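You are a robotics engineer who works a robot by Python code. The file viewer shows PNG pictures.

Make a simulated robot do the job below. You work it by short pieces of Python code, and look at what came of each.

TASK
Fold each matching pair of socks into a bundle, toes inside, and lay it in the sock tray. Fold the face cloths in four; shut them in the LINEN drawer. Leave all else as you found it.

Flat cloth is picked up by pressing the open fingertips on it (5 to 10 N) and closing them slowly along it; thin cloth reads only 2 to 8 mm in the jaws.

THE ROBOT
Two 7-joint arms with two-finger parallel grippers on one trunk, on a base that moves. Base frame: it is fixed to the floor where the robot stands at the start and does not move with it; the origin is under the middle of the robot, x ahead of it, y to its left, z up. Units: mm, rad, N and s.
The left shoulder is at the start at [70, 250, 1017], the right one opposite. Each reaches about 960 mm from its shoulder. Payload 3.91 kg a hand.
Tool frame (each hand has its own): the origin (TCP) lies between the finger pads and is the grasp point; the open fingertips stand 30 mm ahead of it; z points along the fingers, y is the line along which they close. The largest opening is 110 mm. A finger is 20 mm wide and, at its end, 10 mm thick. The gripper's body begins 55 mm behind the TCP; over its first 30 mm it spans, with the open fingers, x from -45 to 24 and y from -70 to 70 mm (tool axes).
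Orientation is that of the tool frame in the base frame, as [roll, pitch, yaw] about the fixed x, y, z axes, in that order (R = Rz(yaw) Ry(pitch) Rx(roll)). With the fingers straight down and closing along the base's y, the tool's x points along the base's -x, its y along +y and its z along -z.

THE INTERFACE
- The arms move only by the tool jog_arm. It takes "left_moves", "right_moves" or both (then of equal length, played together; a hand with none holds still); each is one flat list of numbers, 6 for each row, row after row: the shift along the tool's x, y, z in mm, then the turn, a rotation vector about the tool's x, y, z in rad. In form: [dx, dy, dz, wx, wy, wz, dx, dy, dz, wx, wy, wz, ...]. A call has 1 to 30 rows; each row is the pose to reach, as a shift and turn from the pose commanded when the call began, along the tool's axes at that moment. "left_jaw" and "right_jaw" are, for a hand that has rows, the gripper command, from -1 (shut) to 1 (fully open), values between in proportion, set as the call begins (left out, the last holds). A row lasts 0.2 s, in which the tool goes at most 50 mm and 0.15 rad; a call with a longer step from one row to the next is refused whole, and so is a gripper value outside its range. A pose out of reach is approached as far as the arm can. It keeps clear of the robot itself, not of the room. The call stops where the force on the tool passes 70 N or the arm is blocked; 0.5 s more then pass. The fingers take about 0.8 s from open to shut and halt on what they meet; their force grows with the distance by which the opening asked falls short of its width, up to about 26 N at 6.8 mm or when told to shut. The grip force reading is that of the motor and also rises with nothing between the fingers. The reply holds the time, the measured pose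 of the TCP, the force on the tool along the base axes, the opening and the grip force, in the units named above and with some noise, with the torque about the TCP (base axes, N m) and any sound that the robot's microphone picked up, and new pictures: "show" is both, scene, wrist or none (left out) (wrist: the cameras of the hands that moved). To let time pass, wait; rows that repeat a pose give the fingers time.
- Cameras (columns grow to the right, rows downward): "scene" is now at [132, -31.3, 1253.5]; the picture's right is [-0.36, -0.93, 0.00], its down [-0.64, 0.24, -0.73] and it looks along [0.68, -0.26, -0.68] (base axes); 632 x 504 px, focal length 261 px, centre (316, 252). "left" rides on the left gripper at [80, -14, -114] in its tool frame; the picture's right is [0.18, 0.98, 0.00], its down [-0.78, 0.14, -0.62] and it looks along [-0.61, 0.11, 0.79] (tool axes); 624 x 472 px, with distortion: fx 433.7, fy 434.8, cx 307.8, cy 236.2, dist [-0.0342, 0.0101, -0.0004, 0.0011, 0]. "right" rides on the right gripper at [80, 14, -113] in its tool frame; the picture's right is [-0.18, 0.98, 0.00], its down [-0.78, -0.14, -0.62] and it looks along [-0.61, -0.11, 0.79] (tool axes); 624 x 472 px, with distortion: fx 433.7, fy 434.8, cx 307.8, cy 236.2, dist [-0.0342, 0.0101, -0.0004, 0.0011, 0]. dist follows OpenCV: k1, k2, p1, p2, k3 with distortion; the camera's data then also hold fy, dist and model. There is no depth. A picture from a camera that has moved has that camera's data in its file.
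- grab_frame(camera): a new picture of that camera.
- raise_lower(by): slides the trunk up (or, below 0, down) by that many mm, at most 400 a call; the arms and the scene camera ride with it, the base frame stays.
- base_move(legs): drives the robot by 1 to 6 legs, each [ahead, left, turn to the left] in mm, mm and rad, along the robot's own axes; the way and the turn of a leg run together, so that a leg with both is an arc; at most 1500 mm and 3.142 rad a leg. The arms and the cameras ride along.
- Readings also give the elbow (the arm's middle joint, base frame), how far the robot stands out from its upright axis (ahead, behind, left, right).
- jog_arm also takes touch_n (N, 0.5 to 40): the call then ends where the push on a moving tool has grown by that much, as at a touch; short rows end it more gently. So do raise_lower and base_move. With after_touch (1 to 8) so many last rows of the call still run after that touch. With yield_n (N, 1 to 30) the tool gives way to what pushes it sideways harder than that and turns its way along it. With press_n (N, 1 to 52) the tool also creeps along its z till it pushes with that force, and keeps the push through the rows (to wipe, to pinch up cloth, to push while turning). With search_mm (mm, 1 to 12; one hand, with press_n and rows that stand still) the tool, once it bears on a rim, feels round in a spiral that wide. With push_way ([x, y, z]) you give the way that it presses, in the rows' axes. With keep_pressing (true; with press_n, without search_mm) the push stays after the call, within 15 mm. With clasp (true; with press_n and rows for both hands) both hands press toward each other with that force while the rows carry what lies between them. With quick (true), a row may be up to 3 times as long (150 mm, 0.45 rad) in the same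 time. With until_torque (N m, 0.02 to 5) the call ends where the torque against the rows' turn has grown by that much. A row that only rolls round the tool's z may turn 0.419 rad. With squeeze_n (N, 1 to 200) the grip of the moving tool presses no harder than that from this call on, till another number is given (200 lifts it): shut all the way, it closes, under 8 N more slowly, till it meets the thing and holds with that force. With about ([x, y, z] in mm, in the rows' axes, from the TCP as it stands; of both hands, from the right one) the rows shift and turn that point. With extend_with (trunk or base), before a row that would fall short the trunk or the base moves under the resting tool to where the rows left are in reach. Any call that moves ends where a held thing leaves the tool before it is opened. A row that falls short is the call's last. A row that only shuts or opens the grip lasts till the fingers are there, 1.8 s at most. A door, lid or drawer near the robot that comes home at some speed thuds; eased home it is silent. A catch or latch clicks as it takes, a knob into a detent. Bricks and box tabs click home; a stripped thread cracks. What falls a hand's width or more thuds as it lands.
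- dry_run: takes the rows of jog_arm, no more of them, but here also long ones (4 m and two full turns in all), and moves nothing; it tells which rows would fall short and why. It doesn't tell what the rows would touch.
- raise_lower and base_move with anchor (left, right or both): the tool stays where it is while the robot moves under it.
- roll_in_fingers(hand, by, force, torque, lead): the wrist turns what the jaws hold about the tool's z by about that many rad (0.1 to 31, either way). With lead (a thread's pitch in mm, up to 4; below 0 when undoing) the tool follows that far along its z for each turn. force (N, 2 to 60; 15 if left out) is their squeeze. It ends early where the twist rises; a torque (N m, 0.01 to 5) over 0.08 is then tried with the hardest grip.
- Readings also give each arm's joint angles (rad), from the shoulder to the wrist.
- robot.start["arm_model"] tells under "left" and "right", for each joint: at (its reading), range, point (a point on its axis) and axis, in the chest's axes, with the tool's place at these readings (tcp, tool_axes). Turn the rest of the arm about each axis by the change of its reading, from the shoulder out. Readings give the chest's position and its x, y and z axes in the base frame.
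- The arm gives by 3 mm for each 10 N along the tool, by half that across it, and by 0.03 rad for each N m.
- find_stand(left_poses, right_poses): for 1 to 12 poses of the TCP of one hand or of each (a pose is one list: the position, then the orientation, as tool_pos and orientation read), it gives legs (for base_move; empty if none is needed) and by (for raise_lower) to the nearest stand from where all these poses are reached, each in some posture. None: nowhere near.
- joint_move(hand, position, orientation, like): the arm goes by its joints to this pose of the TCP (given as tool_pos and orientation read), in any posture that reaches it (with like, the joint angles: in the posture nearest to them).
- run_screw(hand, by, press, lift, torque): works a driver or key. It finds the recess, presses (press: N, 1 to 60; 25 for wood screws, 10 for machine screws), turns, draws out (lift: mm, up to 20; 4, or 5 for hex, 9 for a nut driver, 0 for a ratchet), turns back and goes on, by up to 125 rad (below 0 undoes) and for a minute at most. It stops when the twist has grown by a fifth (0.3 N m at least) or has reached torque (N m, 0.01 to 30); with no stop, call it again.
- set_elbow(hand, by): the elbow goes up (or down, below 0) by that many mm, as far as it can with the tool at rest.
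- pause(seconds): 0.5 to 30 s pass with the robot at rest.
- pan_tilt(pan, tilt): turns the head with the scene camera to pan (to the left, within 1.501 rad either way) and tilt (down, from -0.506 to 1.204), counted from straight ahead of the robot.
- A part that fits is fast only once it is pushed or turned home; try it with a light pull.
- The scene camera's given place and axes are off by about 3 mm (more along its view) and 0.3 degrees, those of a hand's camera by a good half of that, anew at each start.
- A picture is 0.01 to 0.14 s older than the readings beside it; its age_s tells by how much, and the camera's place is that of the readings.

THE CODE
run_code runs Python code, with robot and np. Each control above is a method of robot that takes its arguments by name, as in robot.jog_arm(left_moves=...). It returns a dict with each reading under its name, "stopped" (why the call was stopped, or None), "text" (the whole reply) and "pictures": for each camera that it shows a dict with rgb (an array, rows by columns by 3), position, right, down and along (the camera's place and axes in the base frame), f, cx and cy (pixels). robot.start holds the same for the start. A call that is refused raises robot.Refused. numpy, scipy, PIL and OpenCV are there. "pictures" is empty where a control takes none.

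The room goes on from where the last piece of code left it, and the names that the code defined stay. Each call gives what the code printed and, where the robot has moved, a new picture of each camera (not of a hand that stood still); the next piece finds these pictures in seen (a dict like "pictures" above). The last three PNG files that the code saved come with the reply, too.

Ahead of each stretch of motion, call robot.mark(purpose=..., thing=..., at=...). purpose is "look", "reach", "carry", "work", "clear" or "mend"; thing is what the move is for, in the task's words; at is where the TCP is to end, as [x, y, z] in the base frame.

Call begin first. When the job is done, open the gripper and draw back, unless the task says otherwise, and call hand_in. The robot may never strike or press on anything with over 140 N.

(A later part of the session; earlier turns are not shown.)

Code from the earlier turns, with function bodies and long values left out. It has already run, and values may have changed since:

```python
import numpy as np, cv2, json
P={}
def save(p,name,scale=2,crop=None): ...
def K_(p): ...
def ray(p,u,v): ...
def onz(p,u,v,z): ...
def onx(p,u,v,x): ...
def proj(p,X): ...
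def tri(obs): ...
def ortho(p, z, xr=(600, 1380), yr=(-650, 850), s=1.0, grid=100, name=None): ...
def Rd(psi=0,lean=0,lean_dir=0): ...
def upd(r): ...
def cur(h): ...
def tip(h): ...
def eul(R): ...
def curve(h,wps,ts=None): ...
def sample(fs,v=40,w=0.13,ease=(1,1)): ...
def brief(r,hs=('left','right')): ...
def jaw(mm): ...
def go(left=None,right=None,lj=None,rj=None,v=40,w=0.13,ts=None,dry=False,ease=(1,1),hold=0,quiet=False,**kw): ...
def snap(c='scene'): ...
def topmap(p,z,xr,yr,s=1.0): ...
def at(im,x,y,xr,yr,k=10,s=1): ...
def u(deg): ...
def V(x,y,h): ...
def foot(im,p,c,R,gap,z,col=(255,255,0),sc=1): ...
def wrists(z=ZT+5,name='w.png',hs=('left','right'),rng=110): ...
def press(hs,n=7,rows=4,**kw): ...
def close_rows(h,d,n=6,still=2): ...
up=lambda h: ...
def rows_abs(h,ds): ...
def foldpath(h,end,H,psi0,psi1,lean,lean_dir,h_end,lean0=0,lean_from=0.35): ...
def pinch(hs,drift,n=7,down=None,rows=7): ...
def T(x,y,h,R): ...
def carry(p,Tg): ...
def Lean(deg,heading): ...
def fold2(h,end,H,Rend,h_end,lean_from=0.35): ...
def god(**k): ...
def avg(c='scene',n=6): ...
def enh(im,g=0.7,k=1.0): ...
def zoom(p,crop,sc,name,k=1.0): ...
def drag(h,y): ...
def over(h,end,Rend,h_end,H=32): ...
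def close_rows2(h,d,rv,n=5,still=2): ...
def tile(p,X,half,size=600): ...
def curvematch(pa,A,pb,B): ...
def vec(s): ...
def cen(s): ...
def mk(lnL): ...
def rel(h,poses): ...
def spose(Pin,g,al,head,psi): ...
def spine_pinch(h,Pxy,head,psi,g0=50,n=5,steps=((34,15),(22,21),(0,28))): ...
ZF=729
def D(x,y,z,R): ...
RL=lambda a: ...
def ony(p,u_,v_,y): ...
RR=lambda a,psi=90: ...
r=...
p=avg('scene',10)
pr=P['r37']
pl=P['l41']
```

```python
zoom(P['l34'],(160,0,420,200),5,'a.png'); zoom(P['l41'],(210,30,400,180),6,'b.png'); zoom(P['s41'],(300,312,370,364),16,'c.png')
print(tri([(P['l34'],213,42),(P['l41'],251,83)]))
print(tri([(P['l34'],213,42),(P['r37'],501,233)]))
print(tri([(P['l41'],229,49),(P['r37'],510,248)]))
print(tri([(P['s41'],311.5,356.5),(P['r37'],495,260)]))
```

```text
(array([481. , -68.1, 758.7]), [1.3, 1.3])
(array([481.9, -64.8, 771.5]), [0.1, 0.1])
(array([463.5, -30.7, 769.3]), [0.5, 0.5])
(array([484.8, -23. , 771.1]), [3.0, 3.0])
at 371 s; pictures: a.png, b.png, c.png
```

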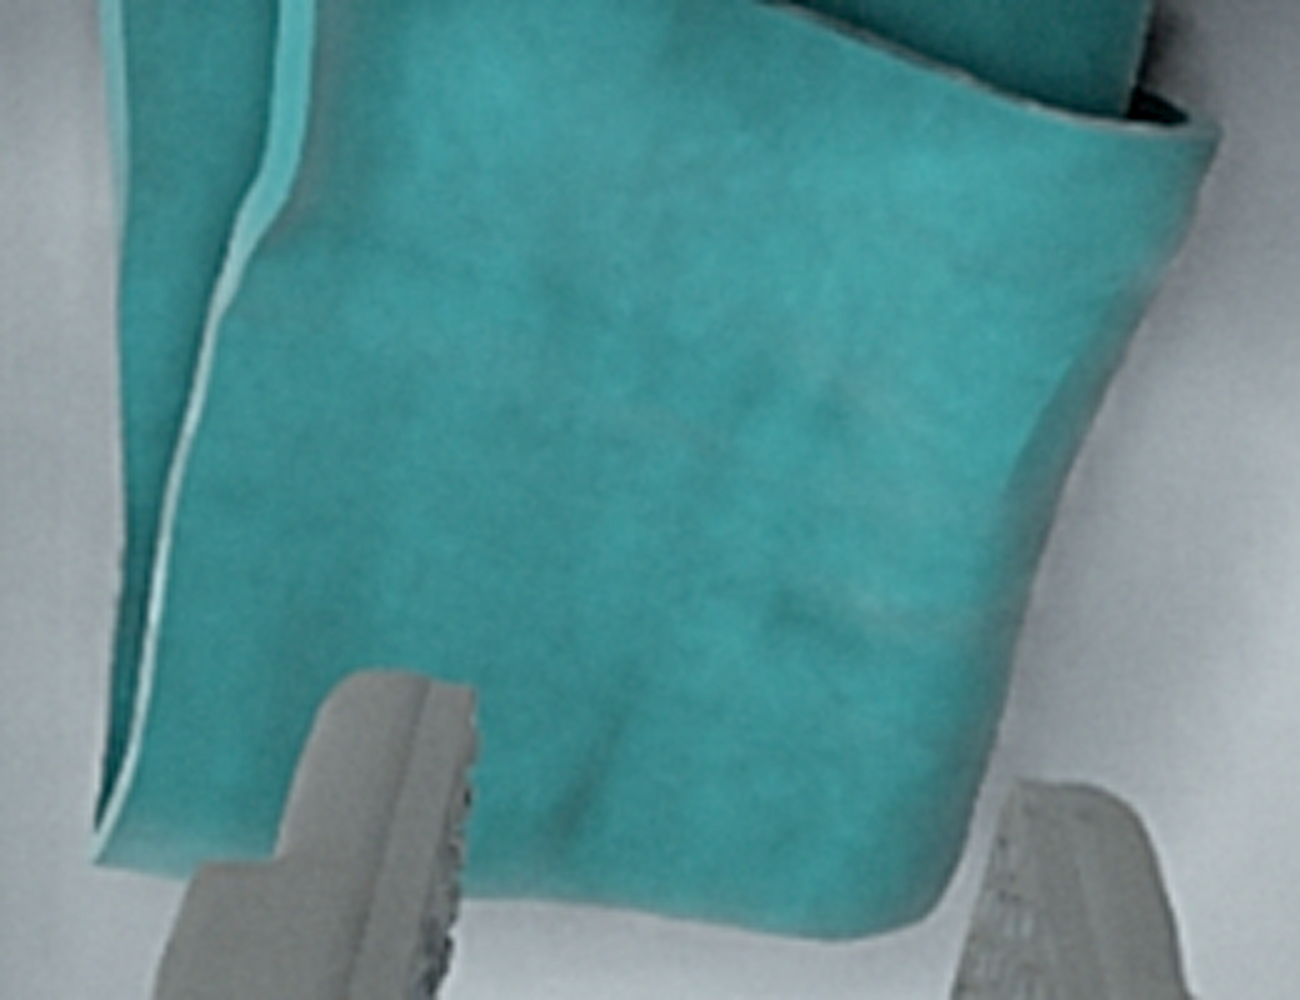

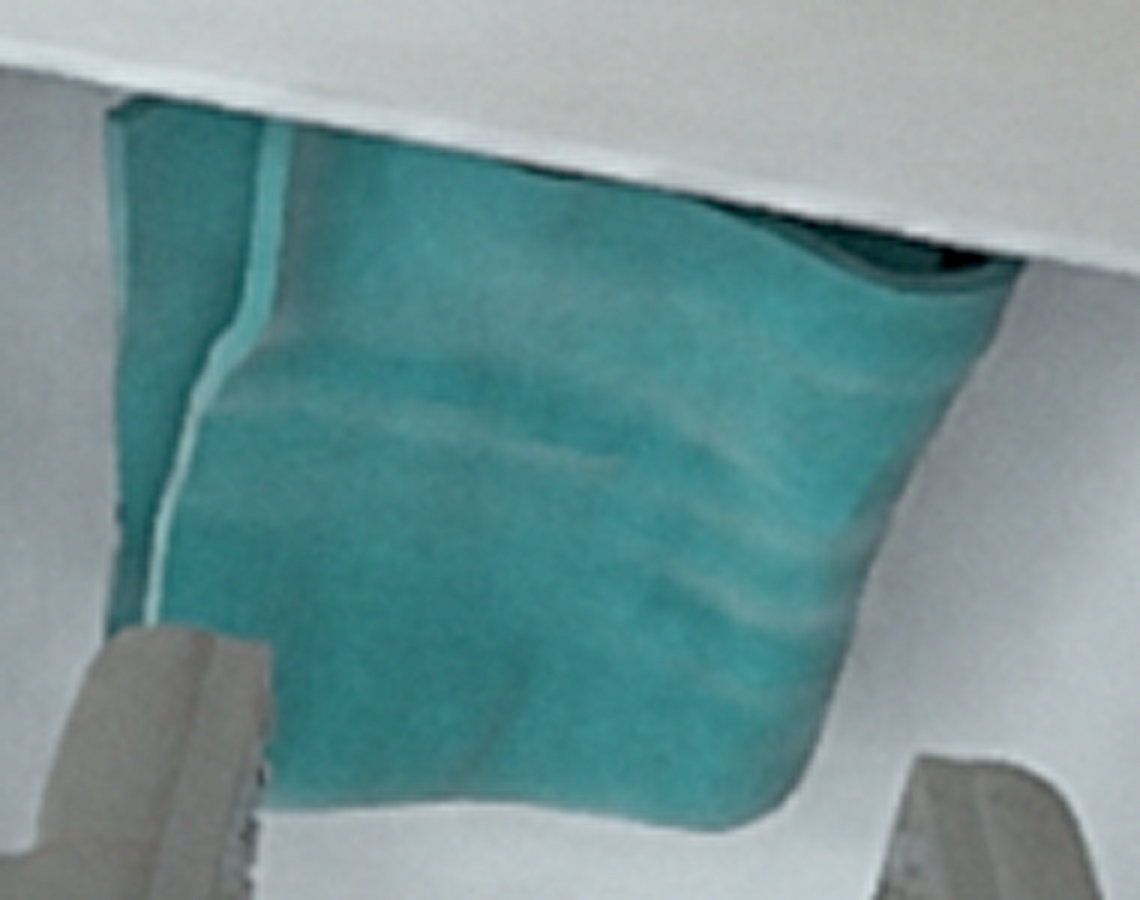

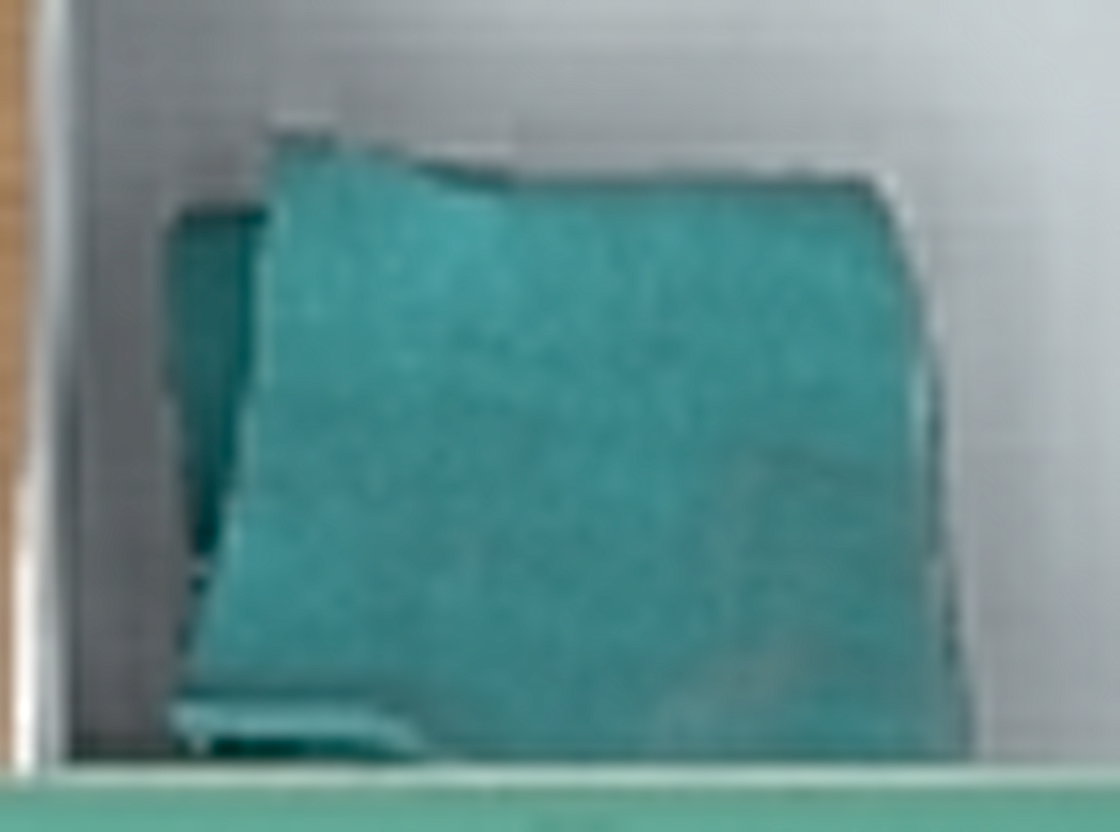

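```python
robot.mark(purpose='mend',thing='teal face cloth (curled-under edge)',at=[548,-102,790])
RM=lambda a: Lean(a,0)@Rd(180)
lw=[D(540,-45,900,Lean(6,0)@Rd(-140)),D(550,-98,830,Lean(13,0)@Rd(-176)),D(556,-102,775,RM(15))]
rw=[(np.array([575,-365,948.]),Rd(90)),(np.array([590,-345,953.]),Lean(4,90)@Rd(90)),(np.array([600,-330,955.]),Lean(8,90)@Rd(90))]
go(left=lw+[D(556,-102,742,RM(15)),D(636,-102,742,RM(20))],dry=True)
god(left=lw,right=rw,lj=50,v=35)
pr=avg('right',5); P['r42']=pr; save(pr,'a.png',2); save(avg('left',3),'b.png',1.5)
```

```text
19 rows; dry: every row is in reach
17 rows; dry: every row is in reach
t 375.2 stopped None
  left [548.9, -101.3, 803.5] [-3.138, -0.262, 0.002] F [0.0, -0.1, 0.1] gap 49.9 gf 0.0 elb [643.9, 175.1, 1188.1]
  right [600.1, -329.8, 955.2] [3.14, 0.14, -1.569] F [-0.3, -0.1, -0.3] gap 38.1 gf 0.1 elb [385.9, -653.2, 1207.0]
  > left joints allow a turn about the tool's z of: [2.269, -5.411]
  > right joints allow a turn about the tool's z of: [3.665, -2.443]
at 375 s; pictures: scene, right, left, a.png, b.png
```

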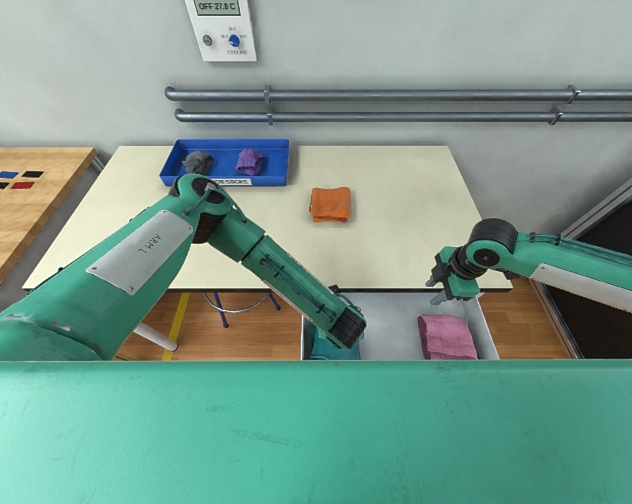

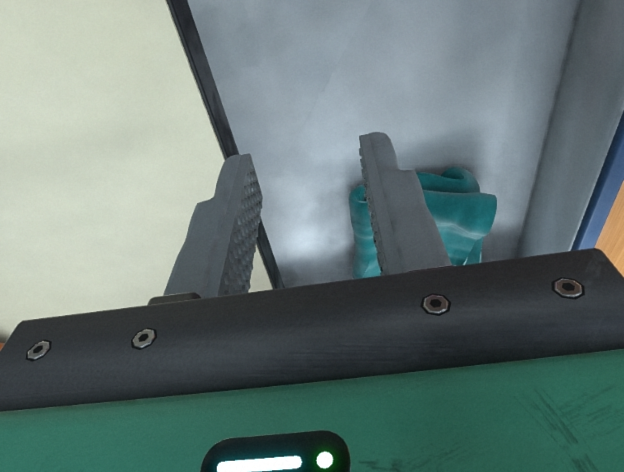

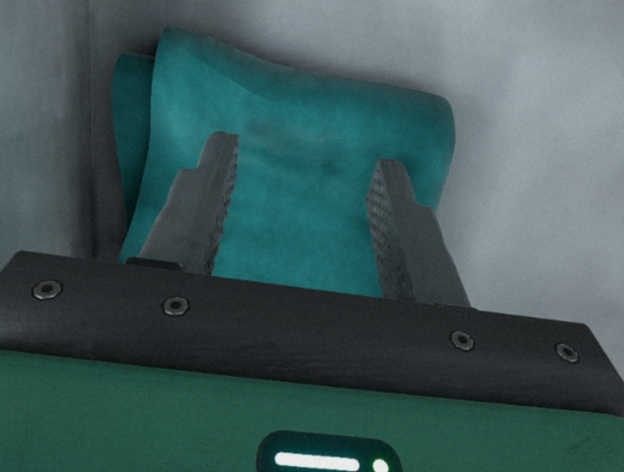

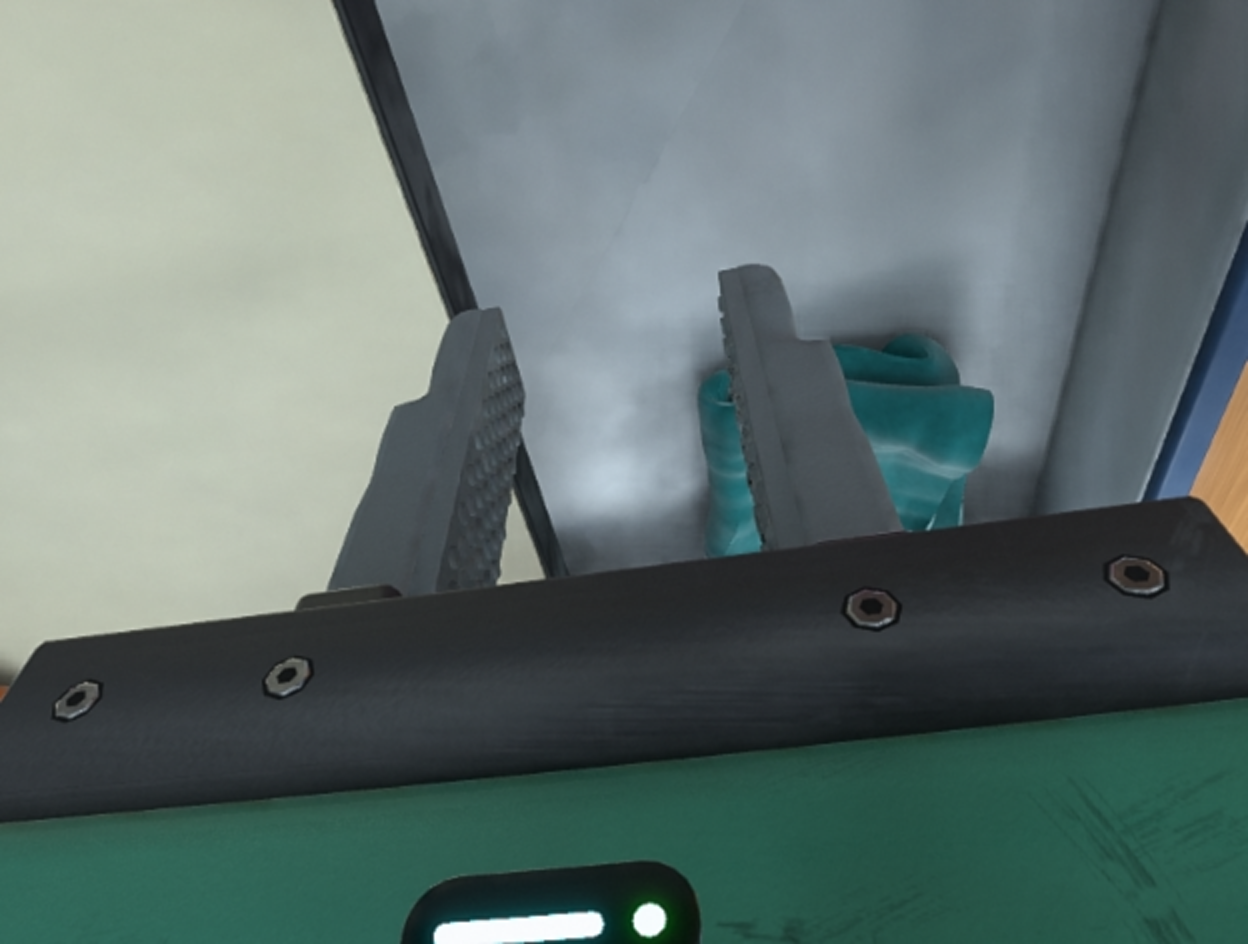

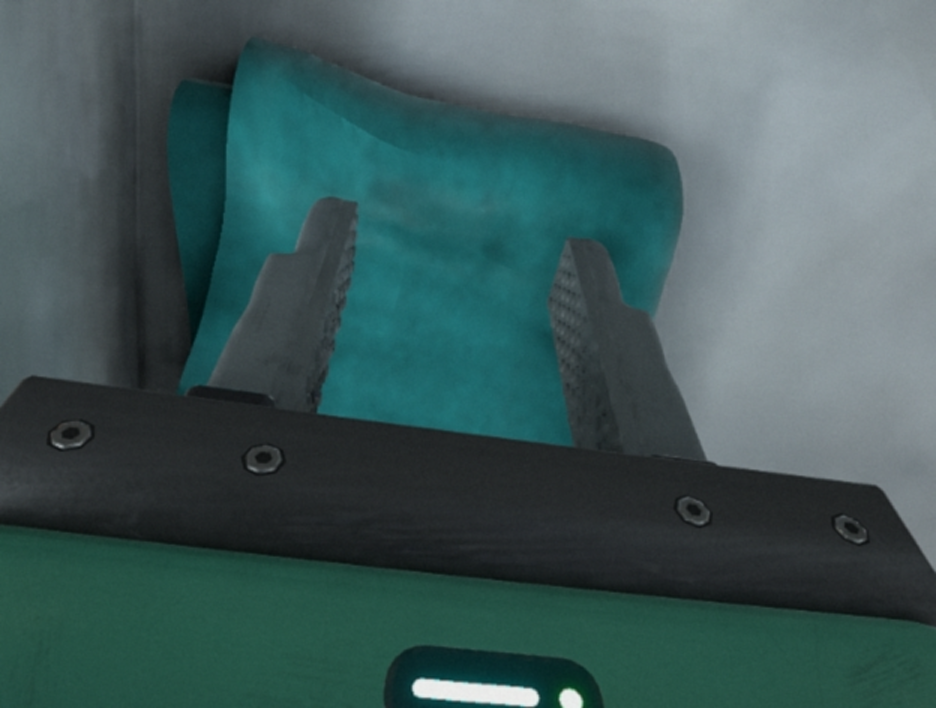

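```python
robot.mark(purpose='mend',thing='teal face cloth (curled-under edge)',at=[622,-102,773])
go(left=[D(563,-102,749,RM(15))],v=12)
R=cur('left')[1]; pw=[float(x) for x in R.T@np.array([0,0,-1.])]
r=upd(robot.jog_arm(left_moves=[0.]*6*4,press_n=3,push_way=pw)); brief(r,('left',)); print(tip('left'))
save(avg('right',3),'a.png',2)
r=upd(robot.jog_arm(left_moves=rows_abs('left',[(d,0,0) for d in (4,11,20,30,40,50,59,65)]),press_n=3,push_way=pw)); brief(r,('left',)); print(tip('left'))
pr=avg('right',5); P['r43']=pr; save(pr,'b.png',2); p=avg('scene',4); zoom(p,(280,255,400,365),8,'c.png')
```

```text
t 376.5 stopped None
  left [555.2, -101.3, 778.6] [-3.138, -0.262, 0.002] F [-0.3, -0.4, 1.2] gap 49.9 gf 0.4 elb [633.1, 186.9, 1159.0]
  > left joints allow a turn about the tool's z of: [2.269, -5.411]
t 377.8 stopped None
  left [555.4, -101.4, 777.4] [-3.138, -0.262, 0.002] F [0.5, -0.2, 1.9] gap 49.9 gf 0.2 elb [633.2, 185.9, 1158.0]
  > left_mean force: [-0.05, -0.25, 1.45]
  > right_mean force: [-0.19, -0.44, -0.13]
  > left joints allow a turn about the tool's z of: [2.269, -5.411]
[ 563.2 -101.3  748.4]
t 379.7 stopped None
  left [620.2, -101.8, 776.7] [-3.138, -0.26, 0.002] F [-0.8, 0.1, 3.1] gap 49.9 gf 0.1 elb [639.1, 195.1, 1172.9]
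  > left joints allow a turn about the tool's z of: [2.094, -5.411]
[ 627.9 -101.7  747.7]
at 380 s; pictures: scene, left, a.png, b.png, c.png
```

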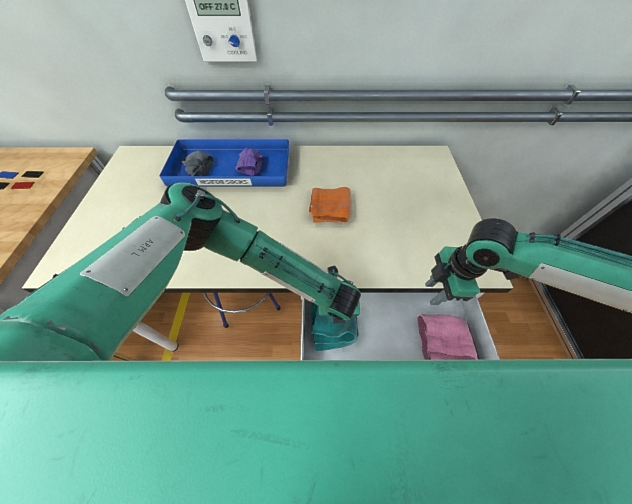

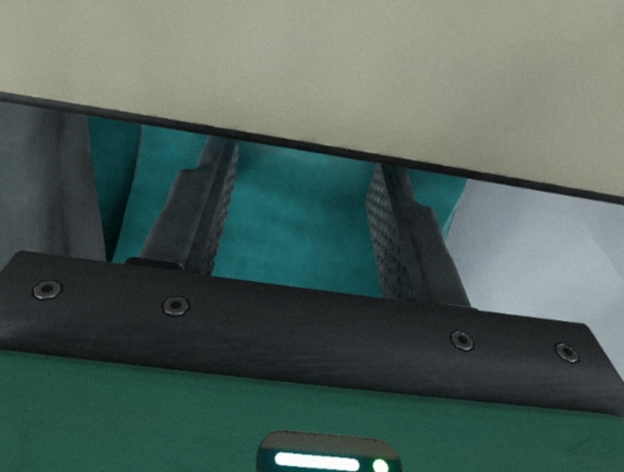

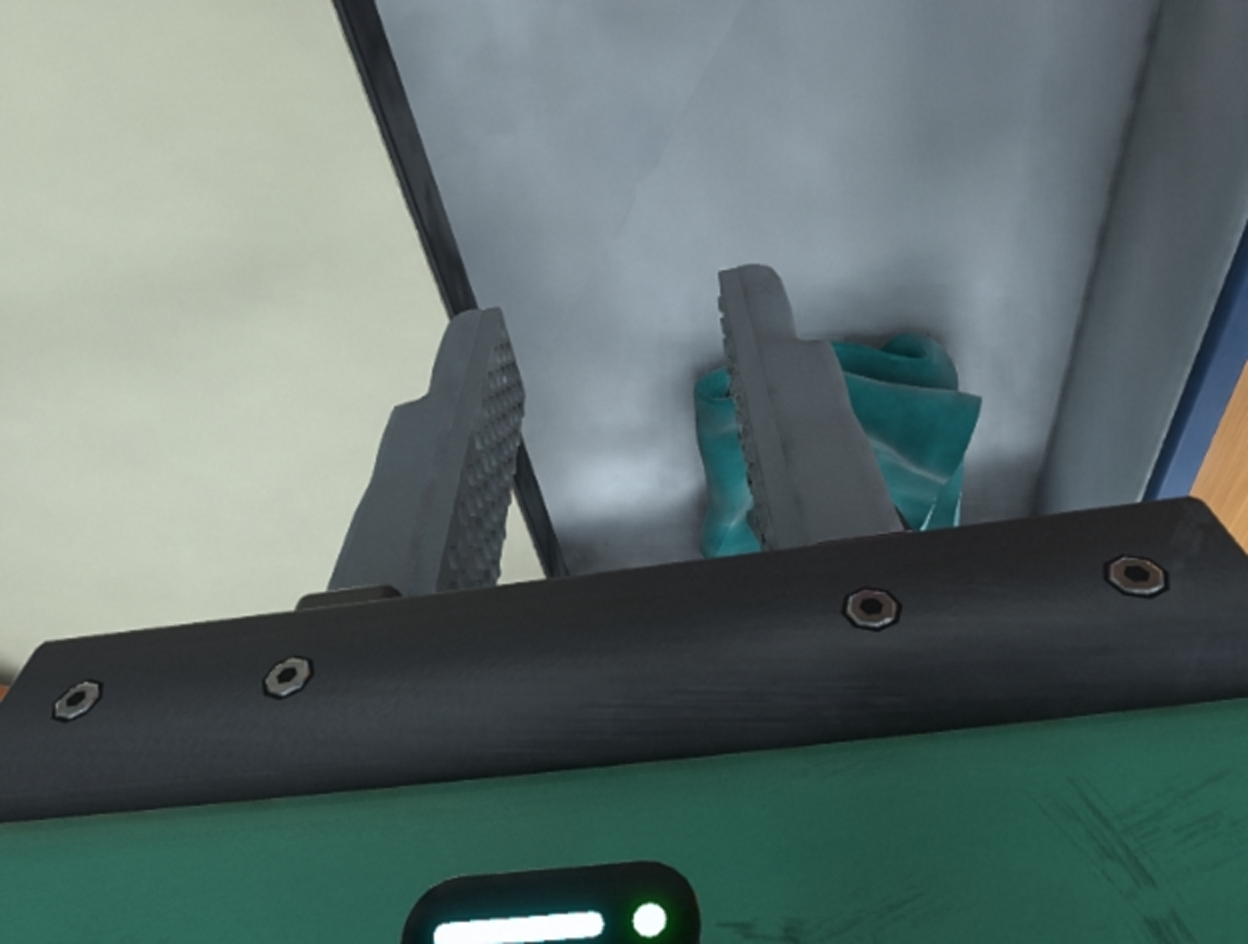

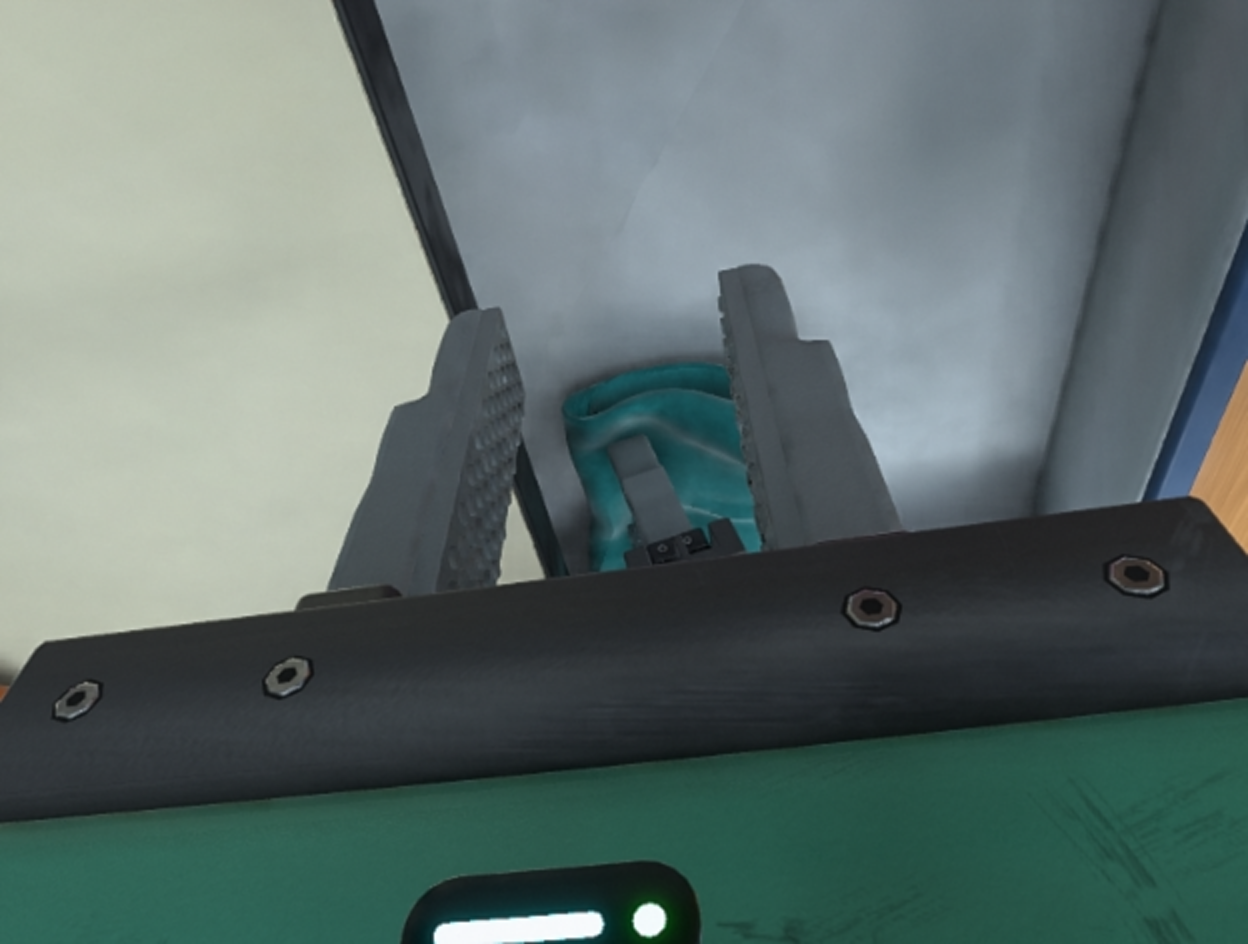

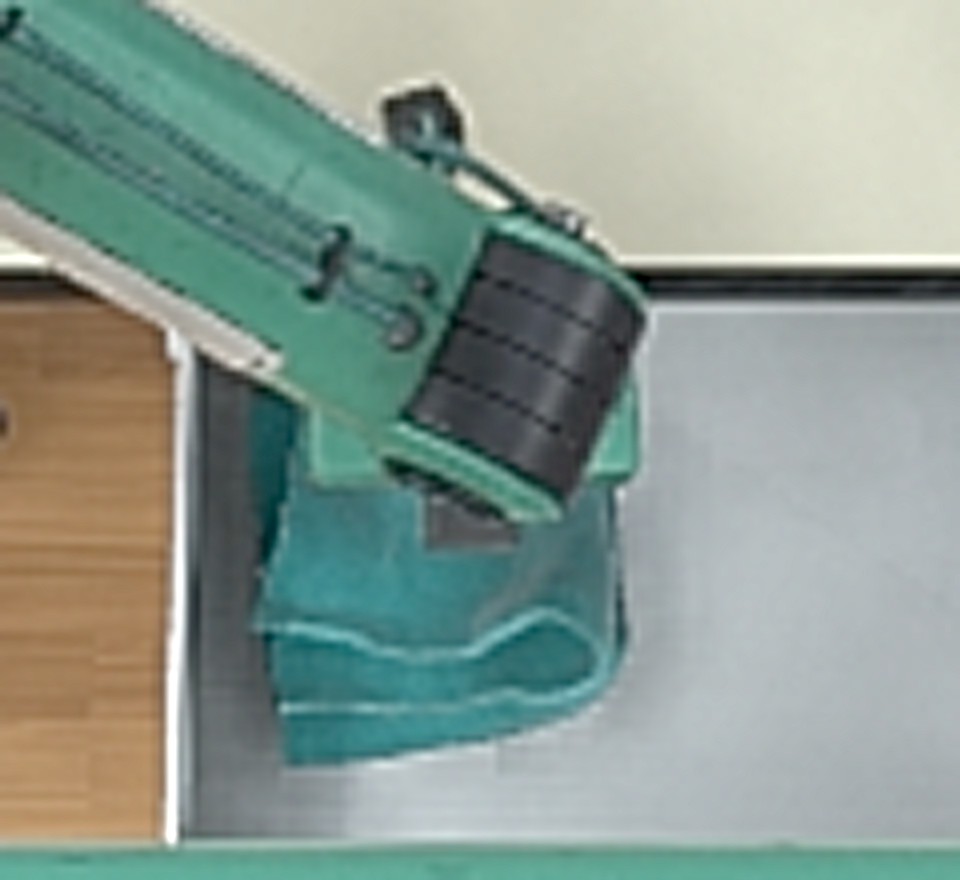

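```python
robot.mark(purpose='reach',thing='orange face cloth',at=[969,-138,907])
god(right=[(np.array([650,-322,958.]),Lean(10,90)@Rd(86))],v=30,rj=50)
pr=avg('right',6); P['r44']=pr; save(pr,'a.png',2); zoom(pr,(340,130,520,290),6,'b.png'); p=avg('scene',10); P['s44']=p; zoom(p,(300,300,370,364),15,'c.png')
```

```text
5 rows; dry: every row is in reach
t 381.0 stopped None
  right [649.7, -321.6, 958.1] [3.131, 0.169, -1.642] F [-0.3, -0.5, -0.2] gap 50.2 gf 0.1 elb [413.9, -638.1, 1192.0]
  > right joints allow a turn about the tool's z of: [3.665, -2.443]
at 381 s; pictures: scene, right, a.png, b.png, c.png
```

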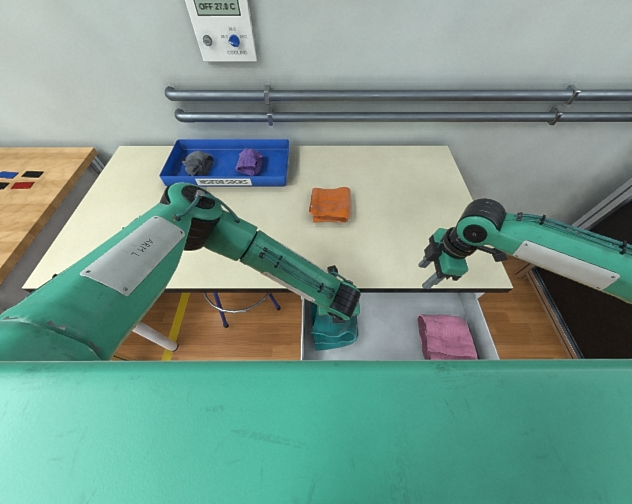

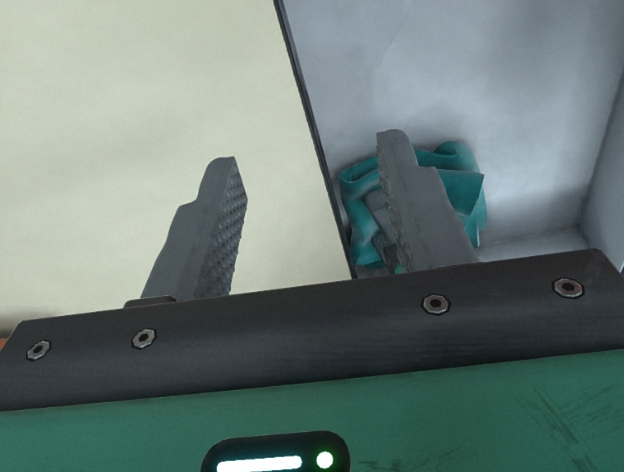

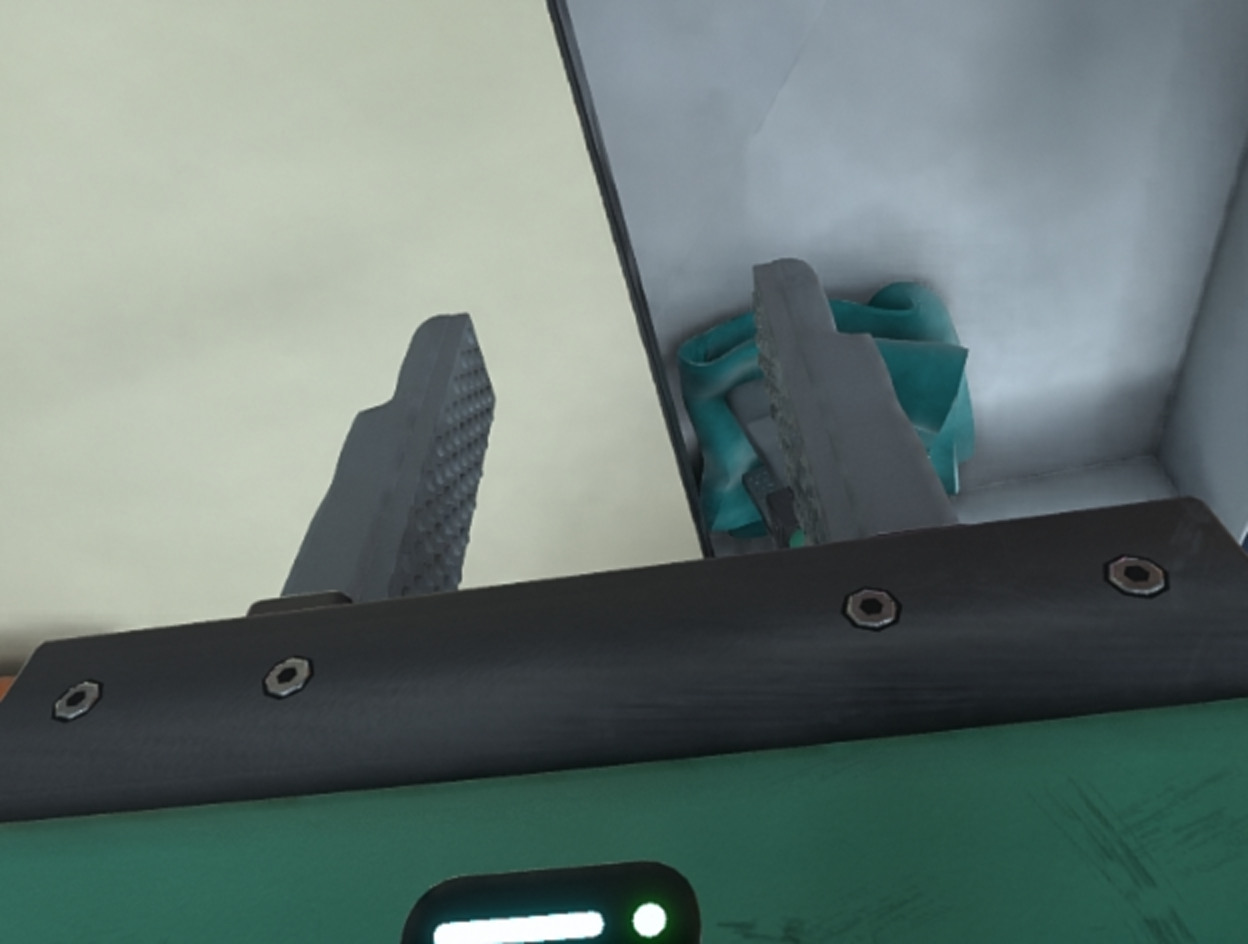

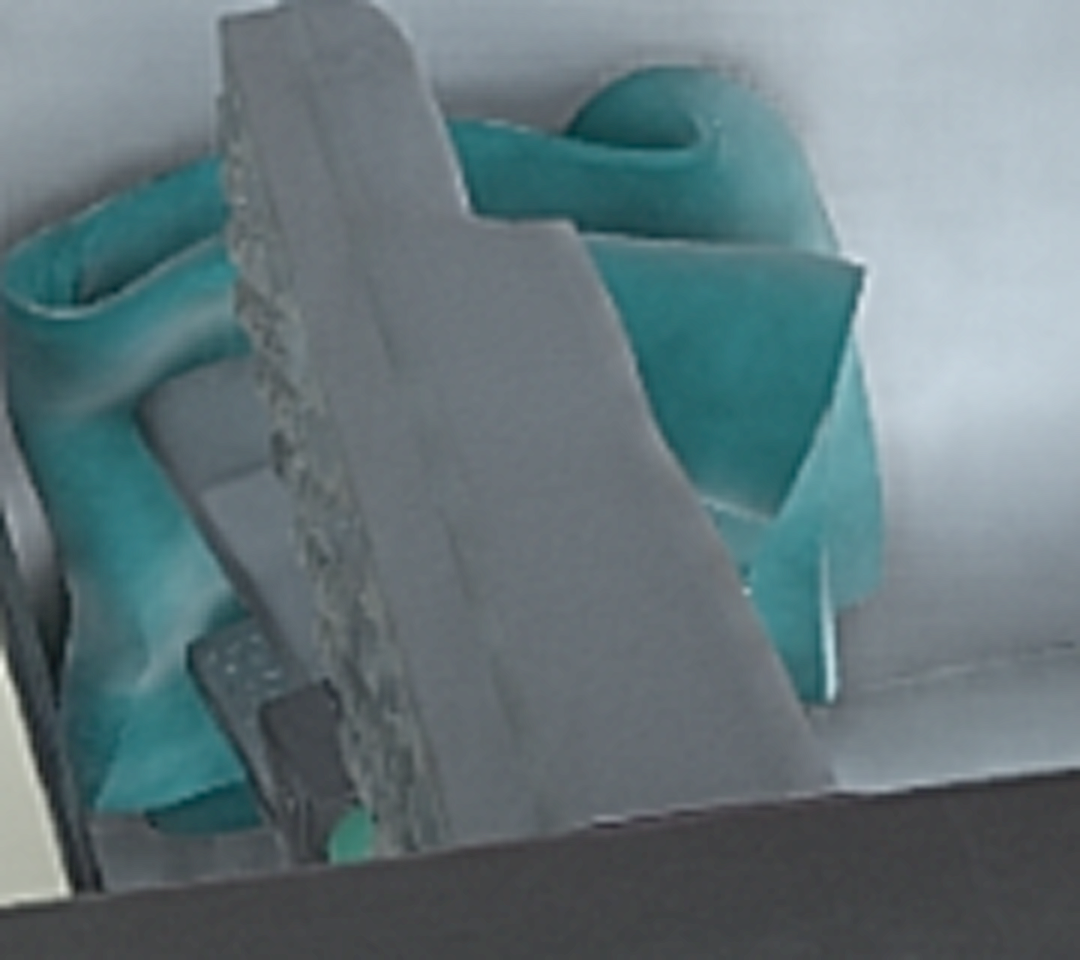

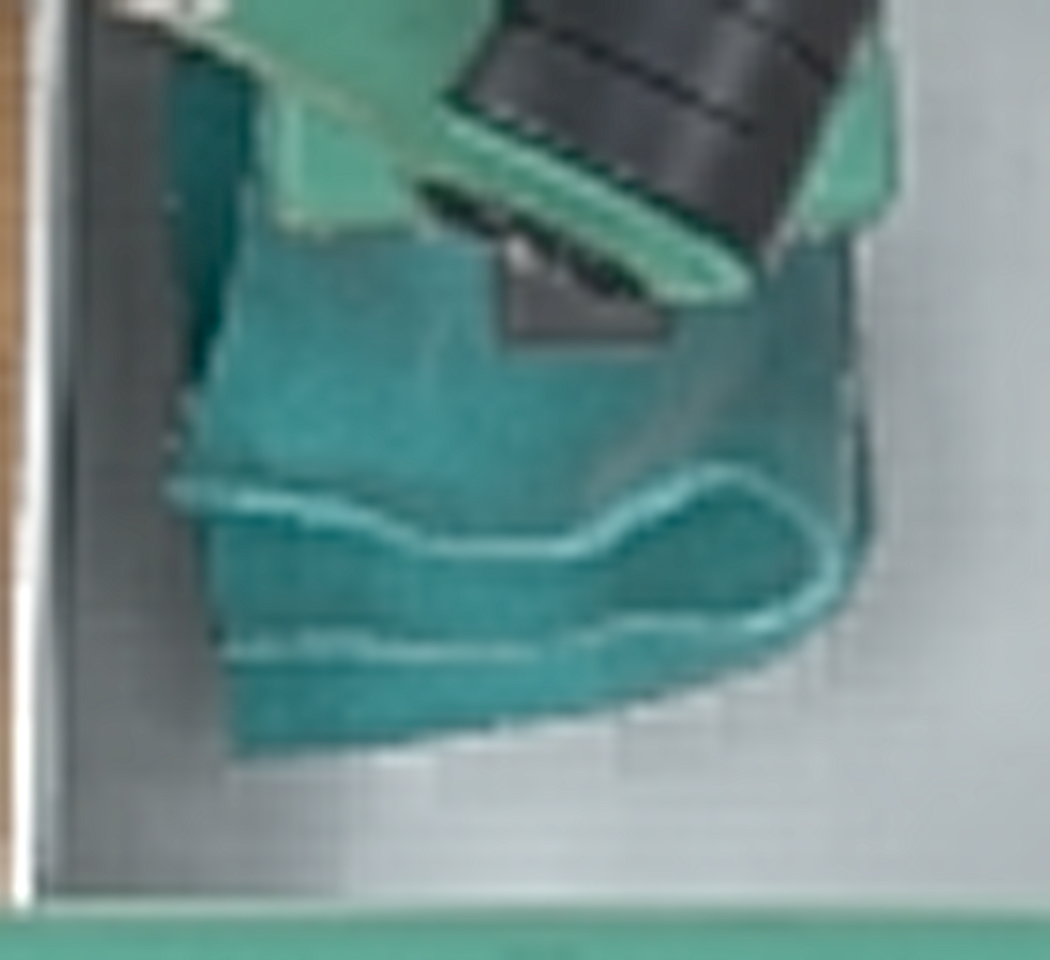

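```python
pr=P['r44']
for nm,(uu,vv) in dict(hook_out=(473,155),hook_top=(454,141),hook_tip=(434.5,151),inner=(457,151),top_end=(484,174.5),spine=(340,177),L2=(486,229),L3=(478.5,247)).items():
    print(nm,[onz(pr,uu,vv,z).round() for z in (733,745,760,775)])
pr=P['r42']
for nm,(uu,vv) in dict(hook_out=(479,186),hook_top=(459,167),hook_tip=(442,173),inner=(463,175),top_end=(496,197),spine=(350,193)).items():
    print('before',nm,[onz(pr,uu,vv,z).round() for z in (733,745,760,775)])
p=P['s44']
print(tri([(p,315.6,350.3),(P['r44'],486,229)]),tri([(p,315,343.5),(P['r44'],478.5,247)]),tri([(p,355.5,337.5),(P['r44'],484,174.5)]))
ortho(P['l33'],733,(450,850),(-300,50),2,grid=50,name='a.png');ortho(P['r40'],733,(450,850),(-520,-170),2,grid=50,name='b.png');
```

```text
hook_out [array([ 527., -136.,  733.]), array([ 531., -147.,  745.]), array([ 535., -160.,  760.]), array([ 540., -173.,  775.])]
hook_top [array([ 544., -157.,  733.]), array([ 547., -167.,  745.]), array([ 551., -179.,  760.]), array([ 555., -191.,  775.])]
hook_tip [array([ 562., -151.,  733.]), array([ 565., -161.,  745.]), array([ 568., -173.,  760.]), array([ 571., -185.,  775.])]
inner [array([ 542., -145.,  733.]), array([ 545., -155.,  745.]), array([ 549., -168.,  760.]), array([ 553., -180.,  775.])]
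top_end [array([ 515., -109.,  733.]), array([ 520., -120.,  745.]), array([ 525., -134.,  760.]), array([ 530., -149.,  775.])]
spine [array([ 653., -145.,  733.]), array([ 652., -155.,  745.]), array([ 651., -167.,  760.]), array([ 650., -180.,  775.])]
L2 [array([509., -26., 733.]), array([514., -41., 745.]), array([519., -59., 760.]), array([525., -77., 775.])]
L3 [array([516.,   4., 733.]), array([520., -12., 745.]), array([526., -31., 760.]), array([531., -51., 775.])]
before hook_out [array([ 461., -129.,  733.]), array([ 465., -140.,  745.]), array([ 471., -154.,  760.]), array([ 477., -167.,  775.])]
before hook_top [array([ 482., -156.,  733.]), array([ 486., -166.,  745.]), array([ 491., -179.,  760.]), array([ 495., -191.,  775.])]
before hook_tip [array([ 497., -152.,  733.]), array([ 501., -162.,  745.]), array([ 505., -175.,  760.]), array([ 509., -187.,  775.])]
before inner [array([ 477., -146.,  733.]), array([ 481., -156.,  745.]), array([ 486., -169.,  760.]), array([ 492., -182.,  775.])]
before top_end [array([ 442., -111.,  733.]), array([ 448., -123.,  745.]), array([ 454., -137.,  760.]), array([ 461., -152.,  775.])]
before spine [array([ 586., -145.,  733.]), array([ 586., -155.,  745.]), array([ 586., -168.,  760.]), array([ 586., -181.,  775.])]
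(array([509.2, -35.5, 739.2]), [2.9, 2.9]) (array([523.4, -33.8, 760.2]), [3.0, 3.0]) (array([ 532. , -151.3,  778.3]), [0.8, 0.8])
at 381 s; pictures: a.png, b.png
```

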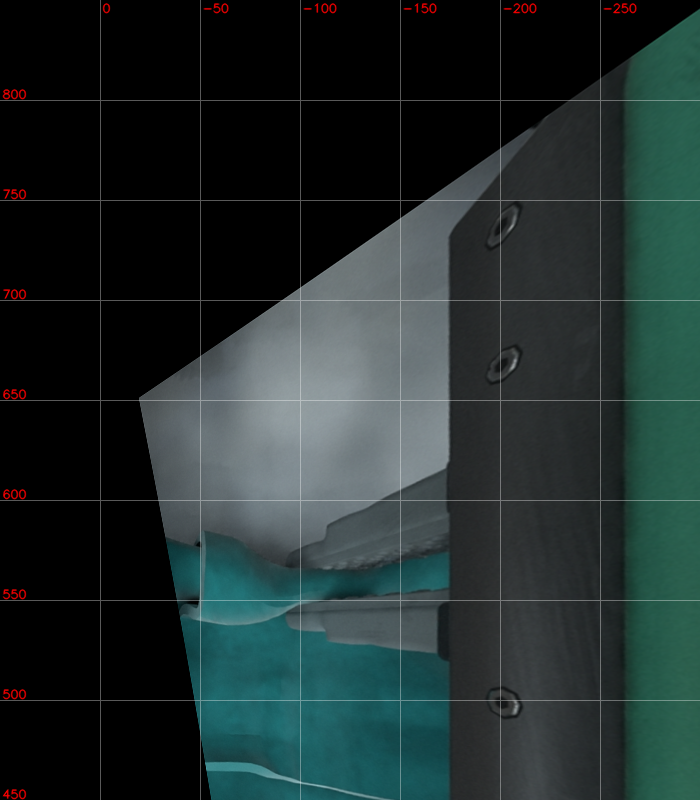

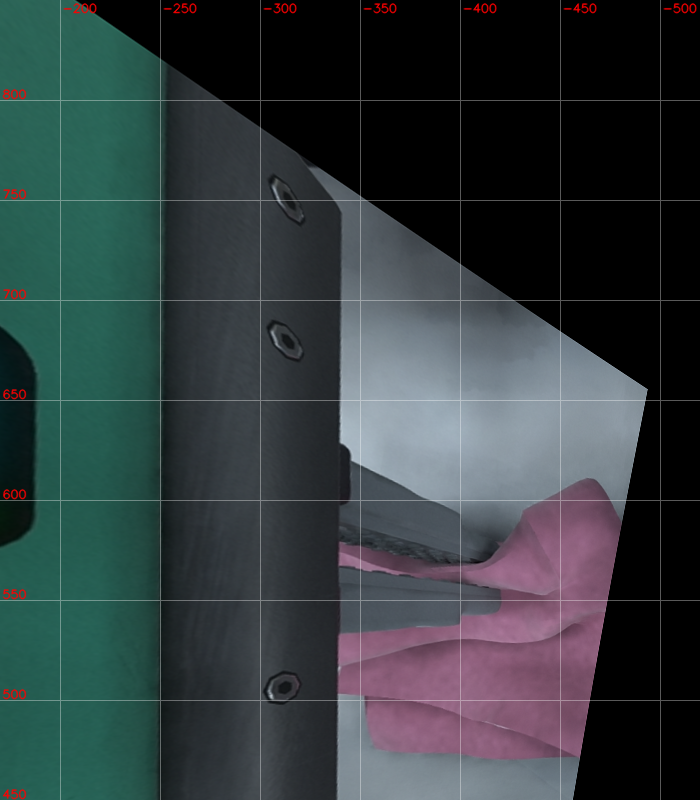

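```python
ZF=732
robot.mark(purpose='clear',thing='teal face cloth',at=[525,70,1015])
god(left=[D(626,-102,785,RM(15)),D(605,-92,850,Lean(12,0)@Rd(-172)),D(560,-30,940,Lean(6,-45)@Rd(-130)),(np.array([525,70,1015.]),Lean(16,-90)@Rd(-90))],v=40)
p=avg('scene',10); P['s45']=p; zoom(p,(300,290,380,364),13,'a.png')
pr=avg('right',6); P['r45']=pr; zoom(pr,(320,130,500,290),6,'b.png')
pl=avg('left',6); P['l45']=pl; zoom(pl,(250,30,470,210),5,'c.png')
```

```text
17 rows; dry: every row is in reach
t 384.8 stopped None
  left [524.8, 72.0, 1013.5] [3.137, 0.281, 1.564] F [0.3, 0.0, 0.0] gap 49.9 gf 0.1 elb [539.8, 493.0, 1234.1]
  > left joints allow a turn about the tool's z of: [3.491, -3.316]
at 385 s; pictures: scene, left, a.png, b.png, c.png
```

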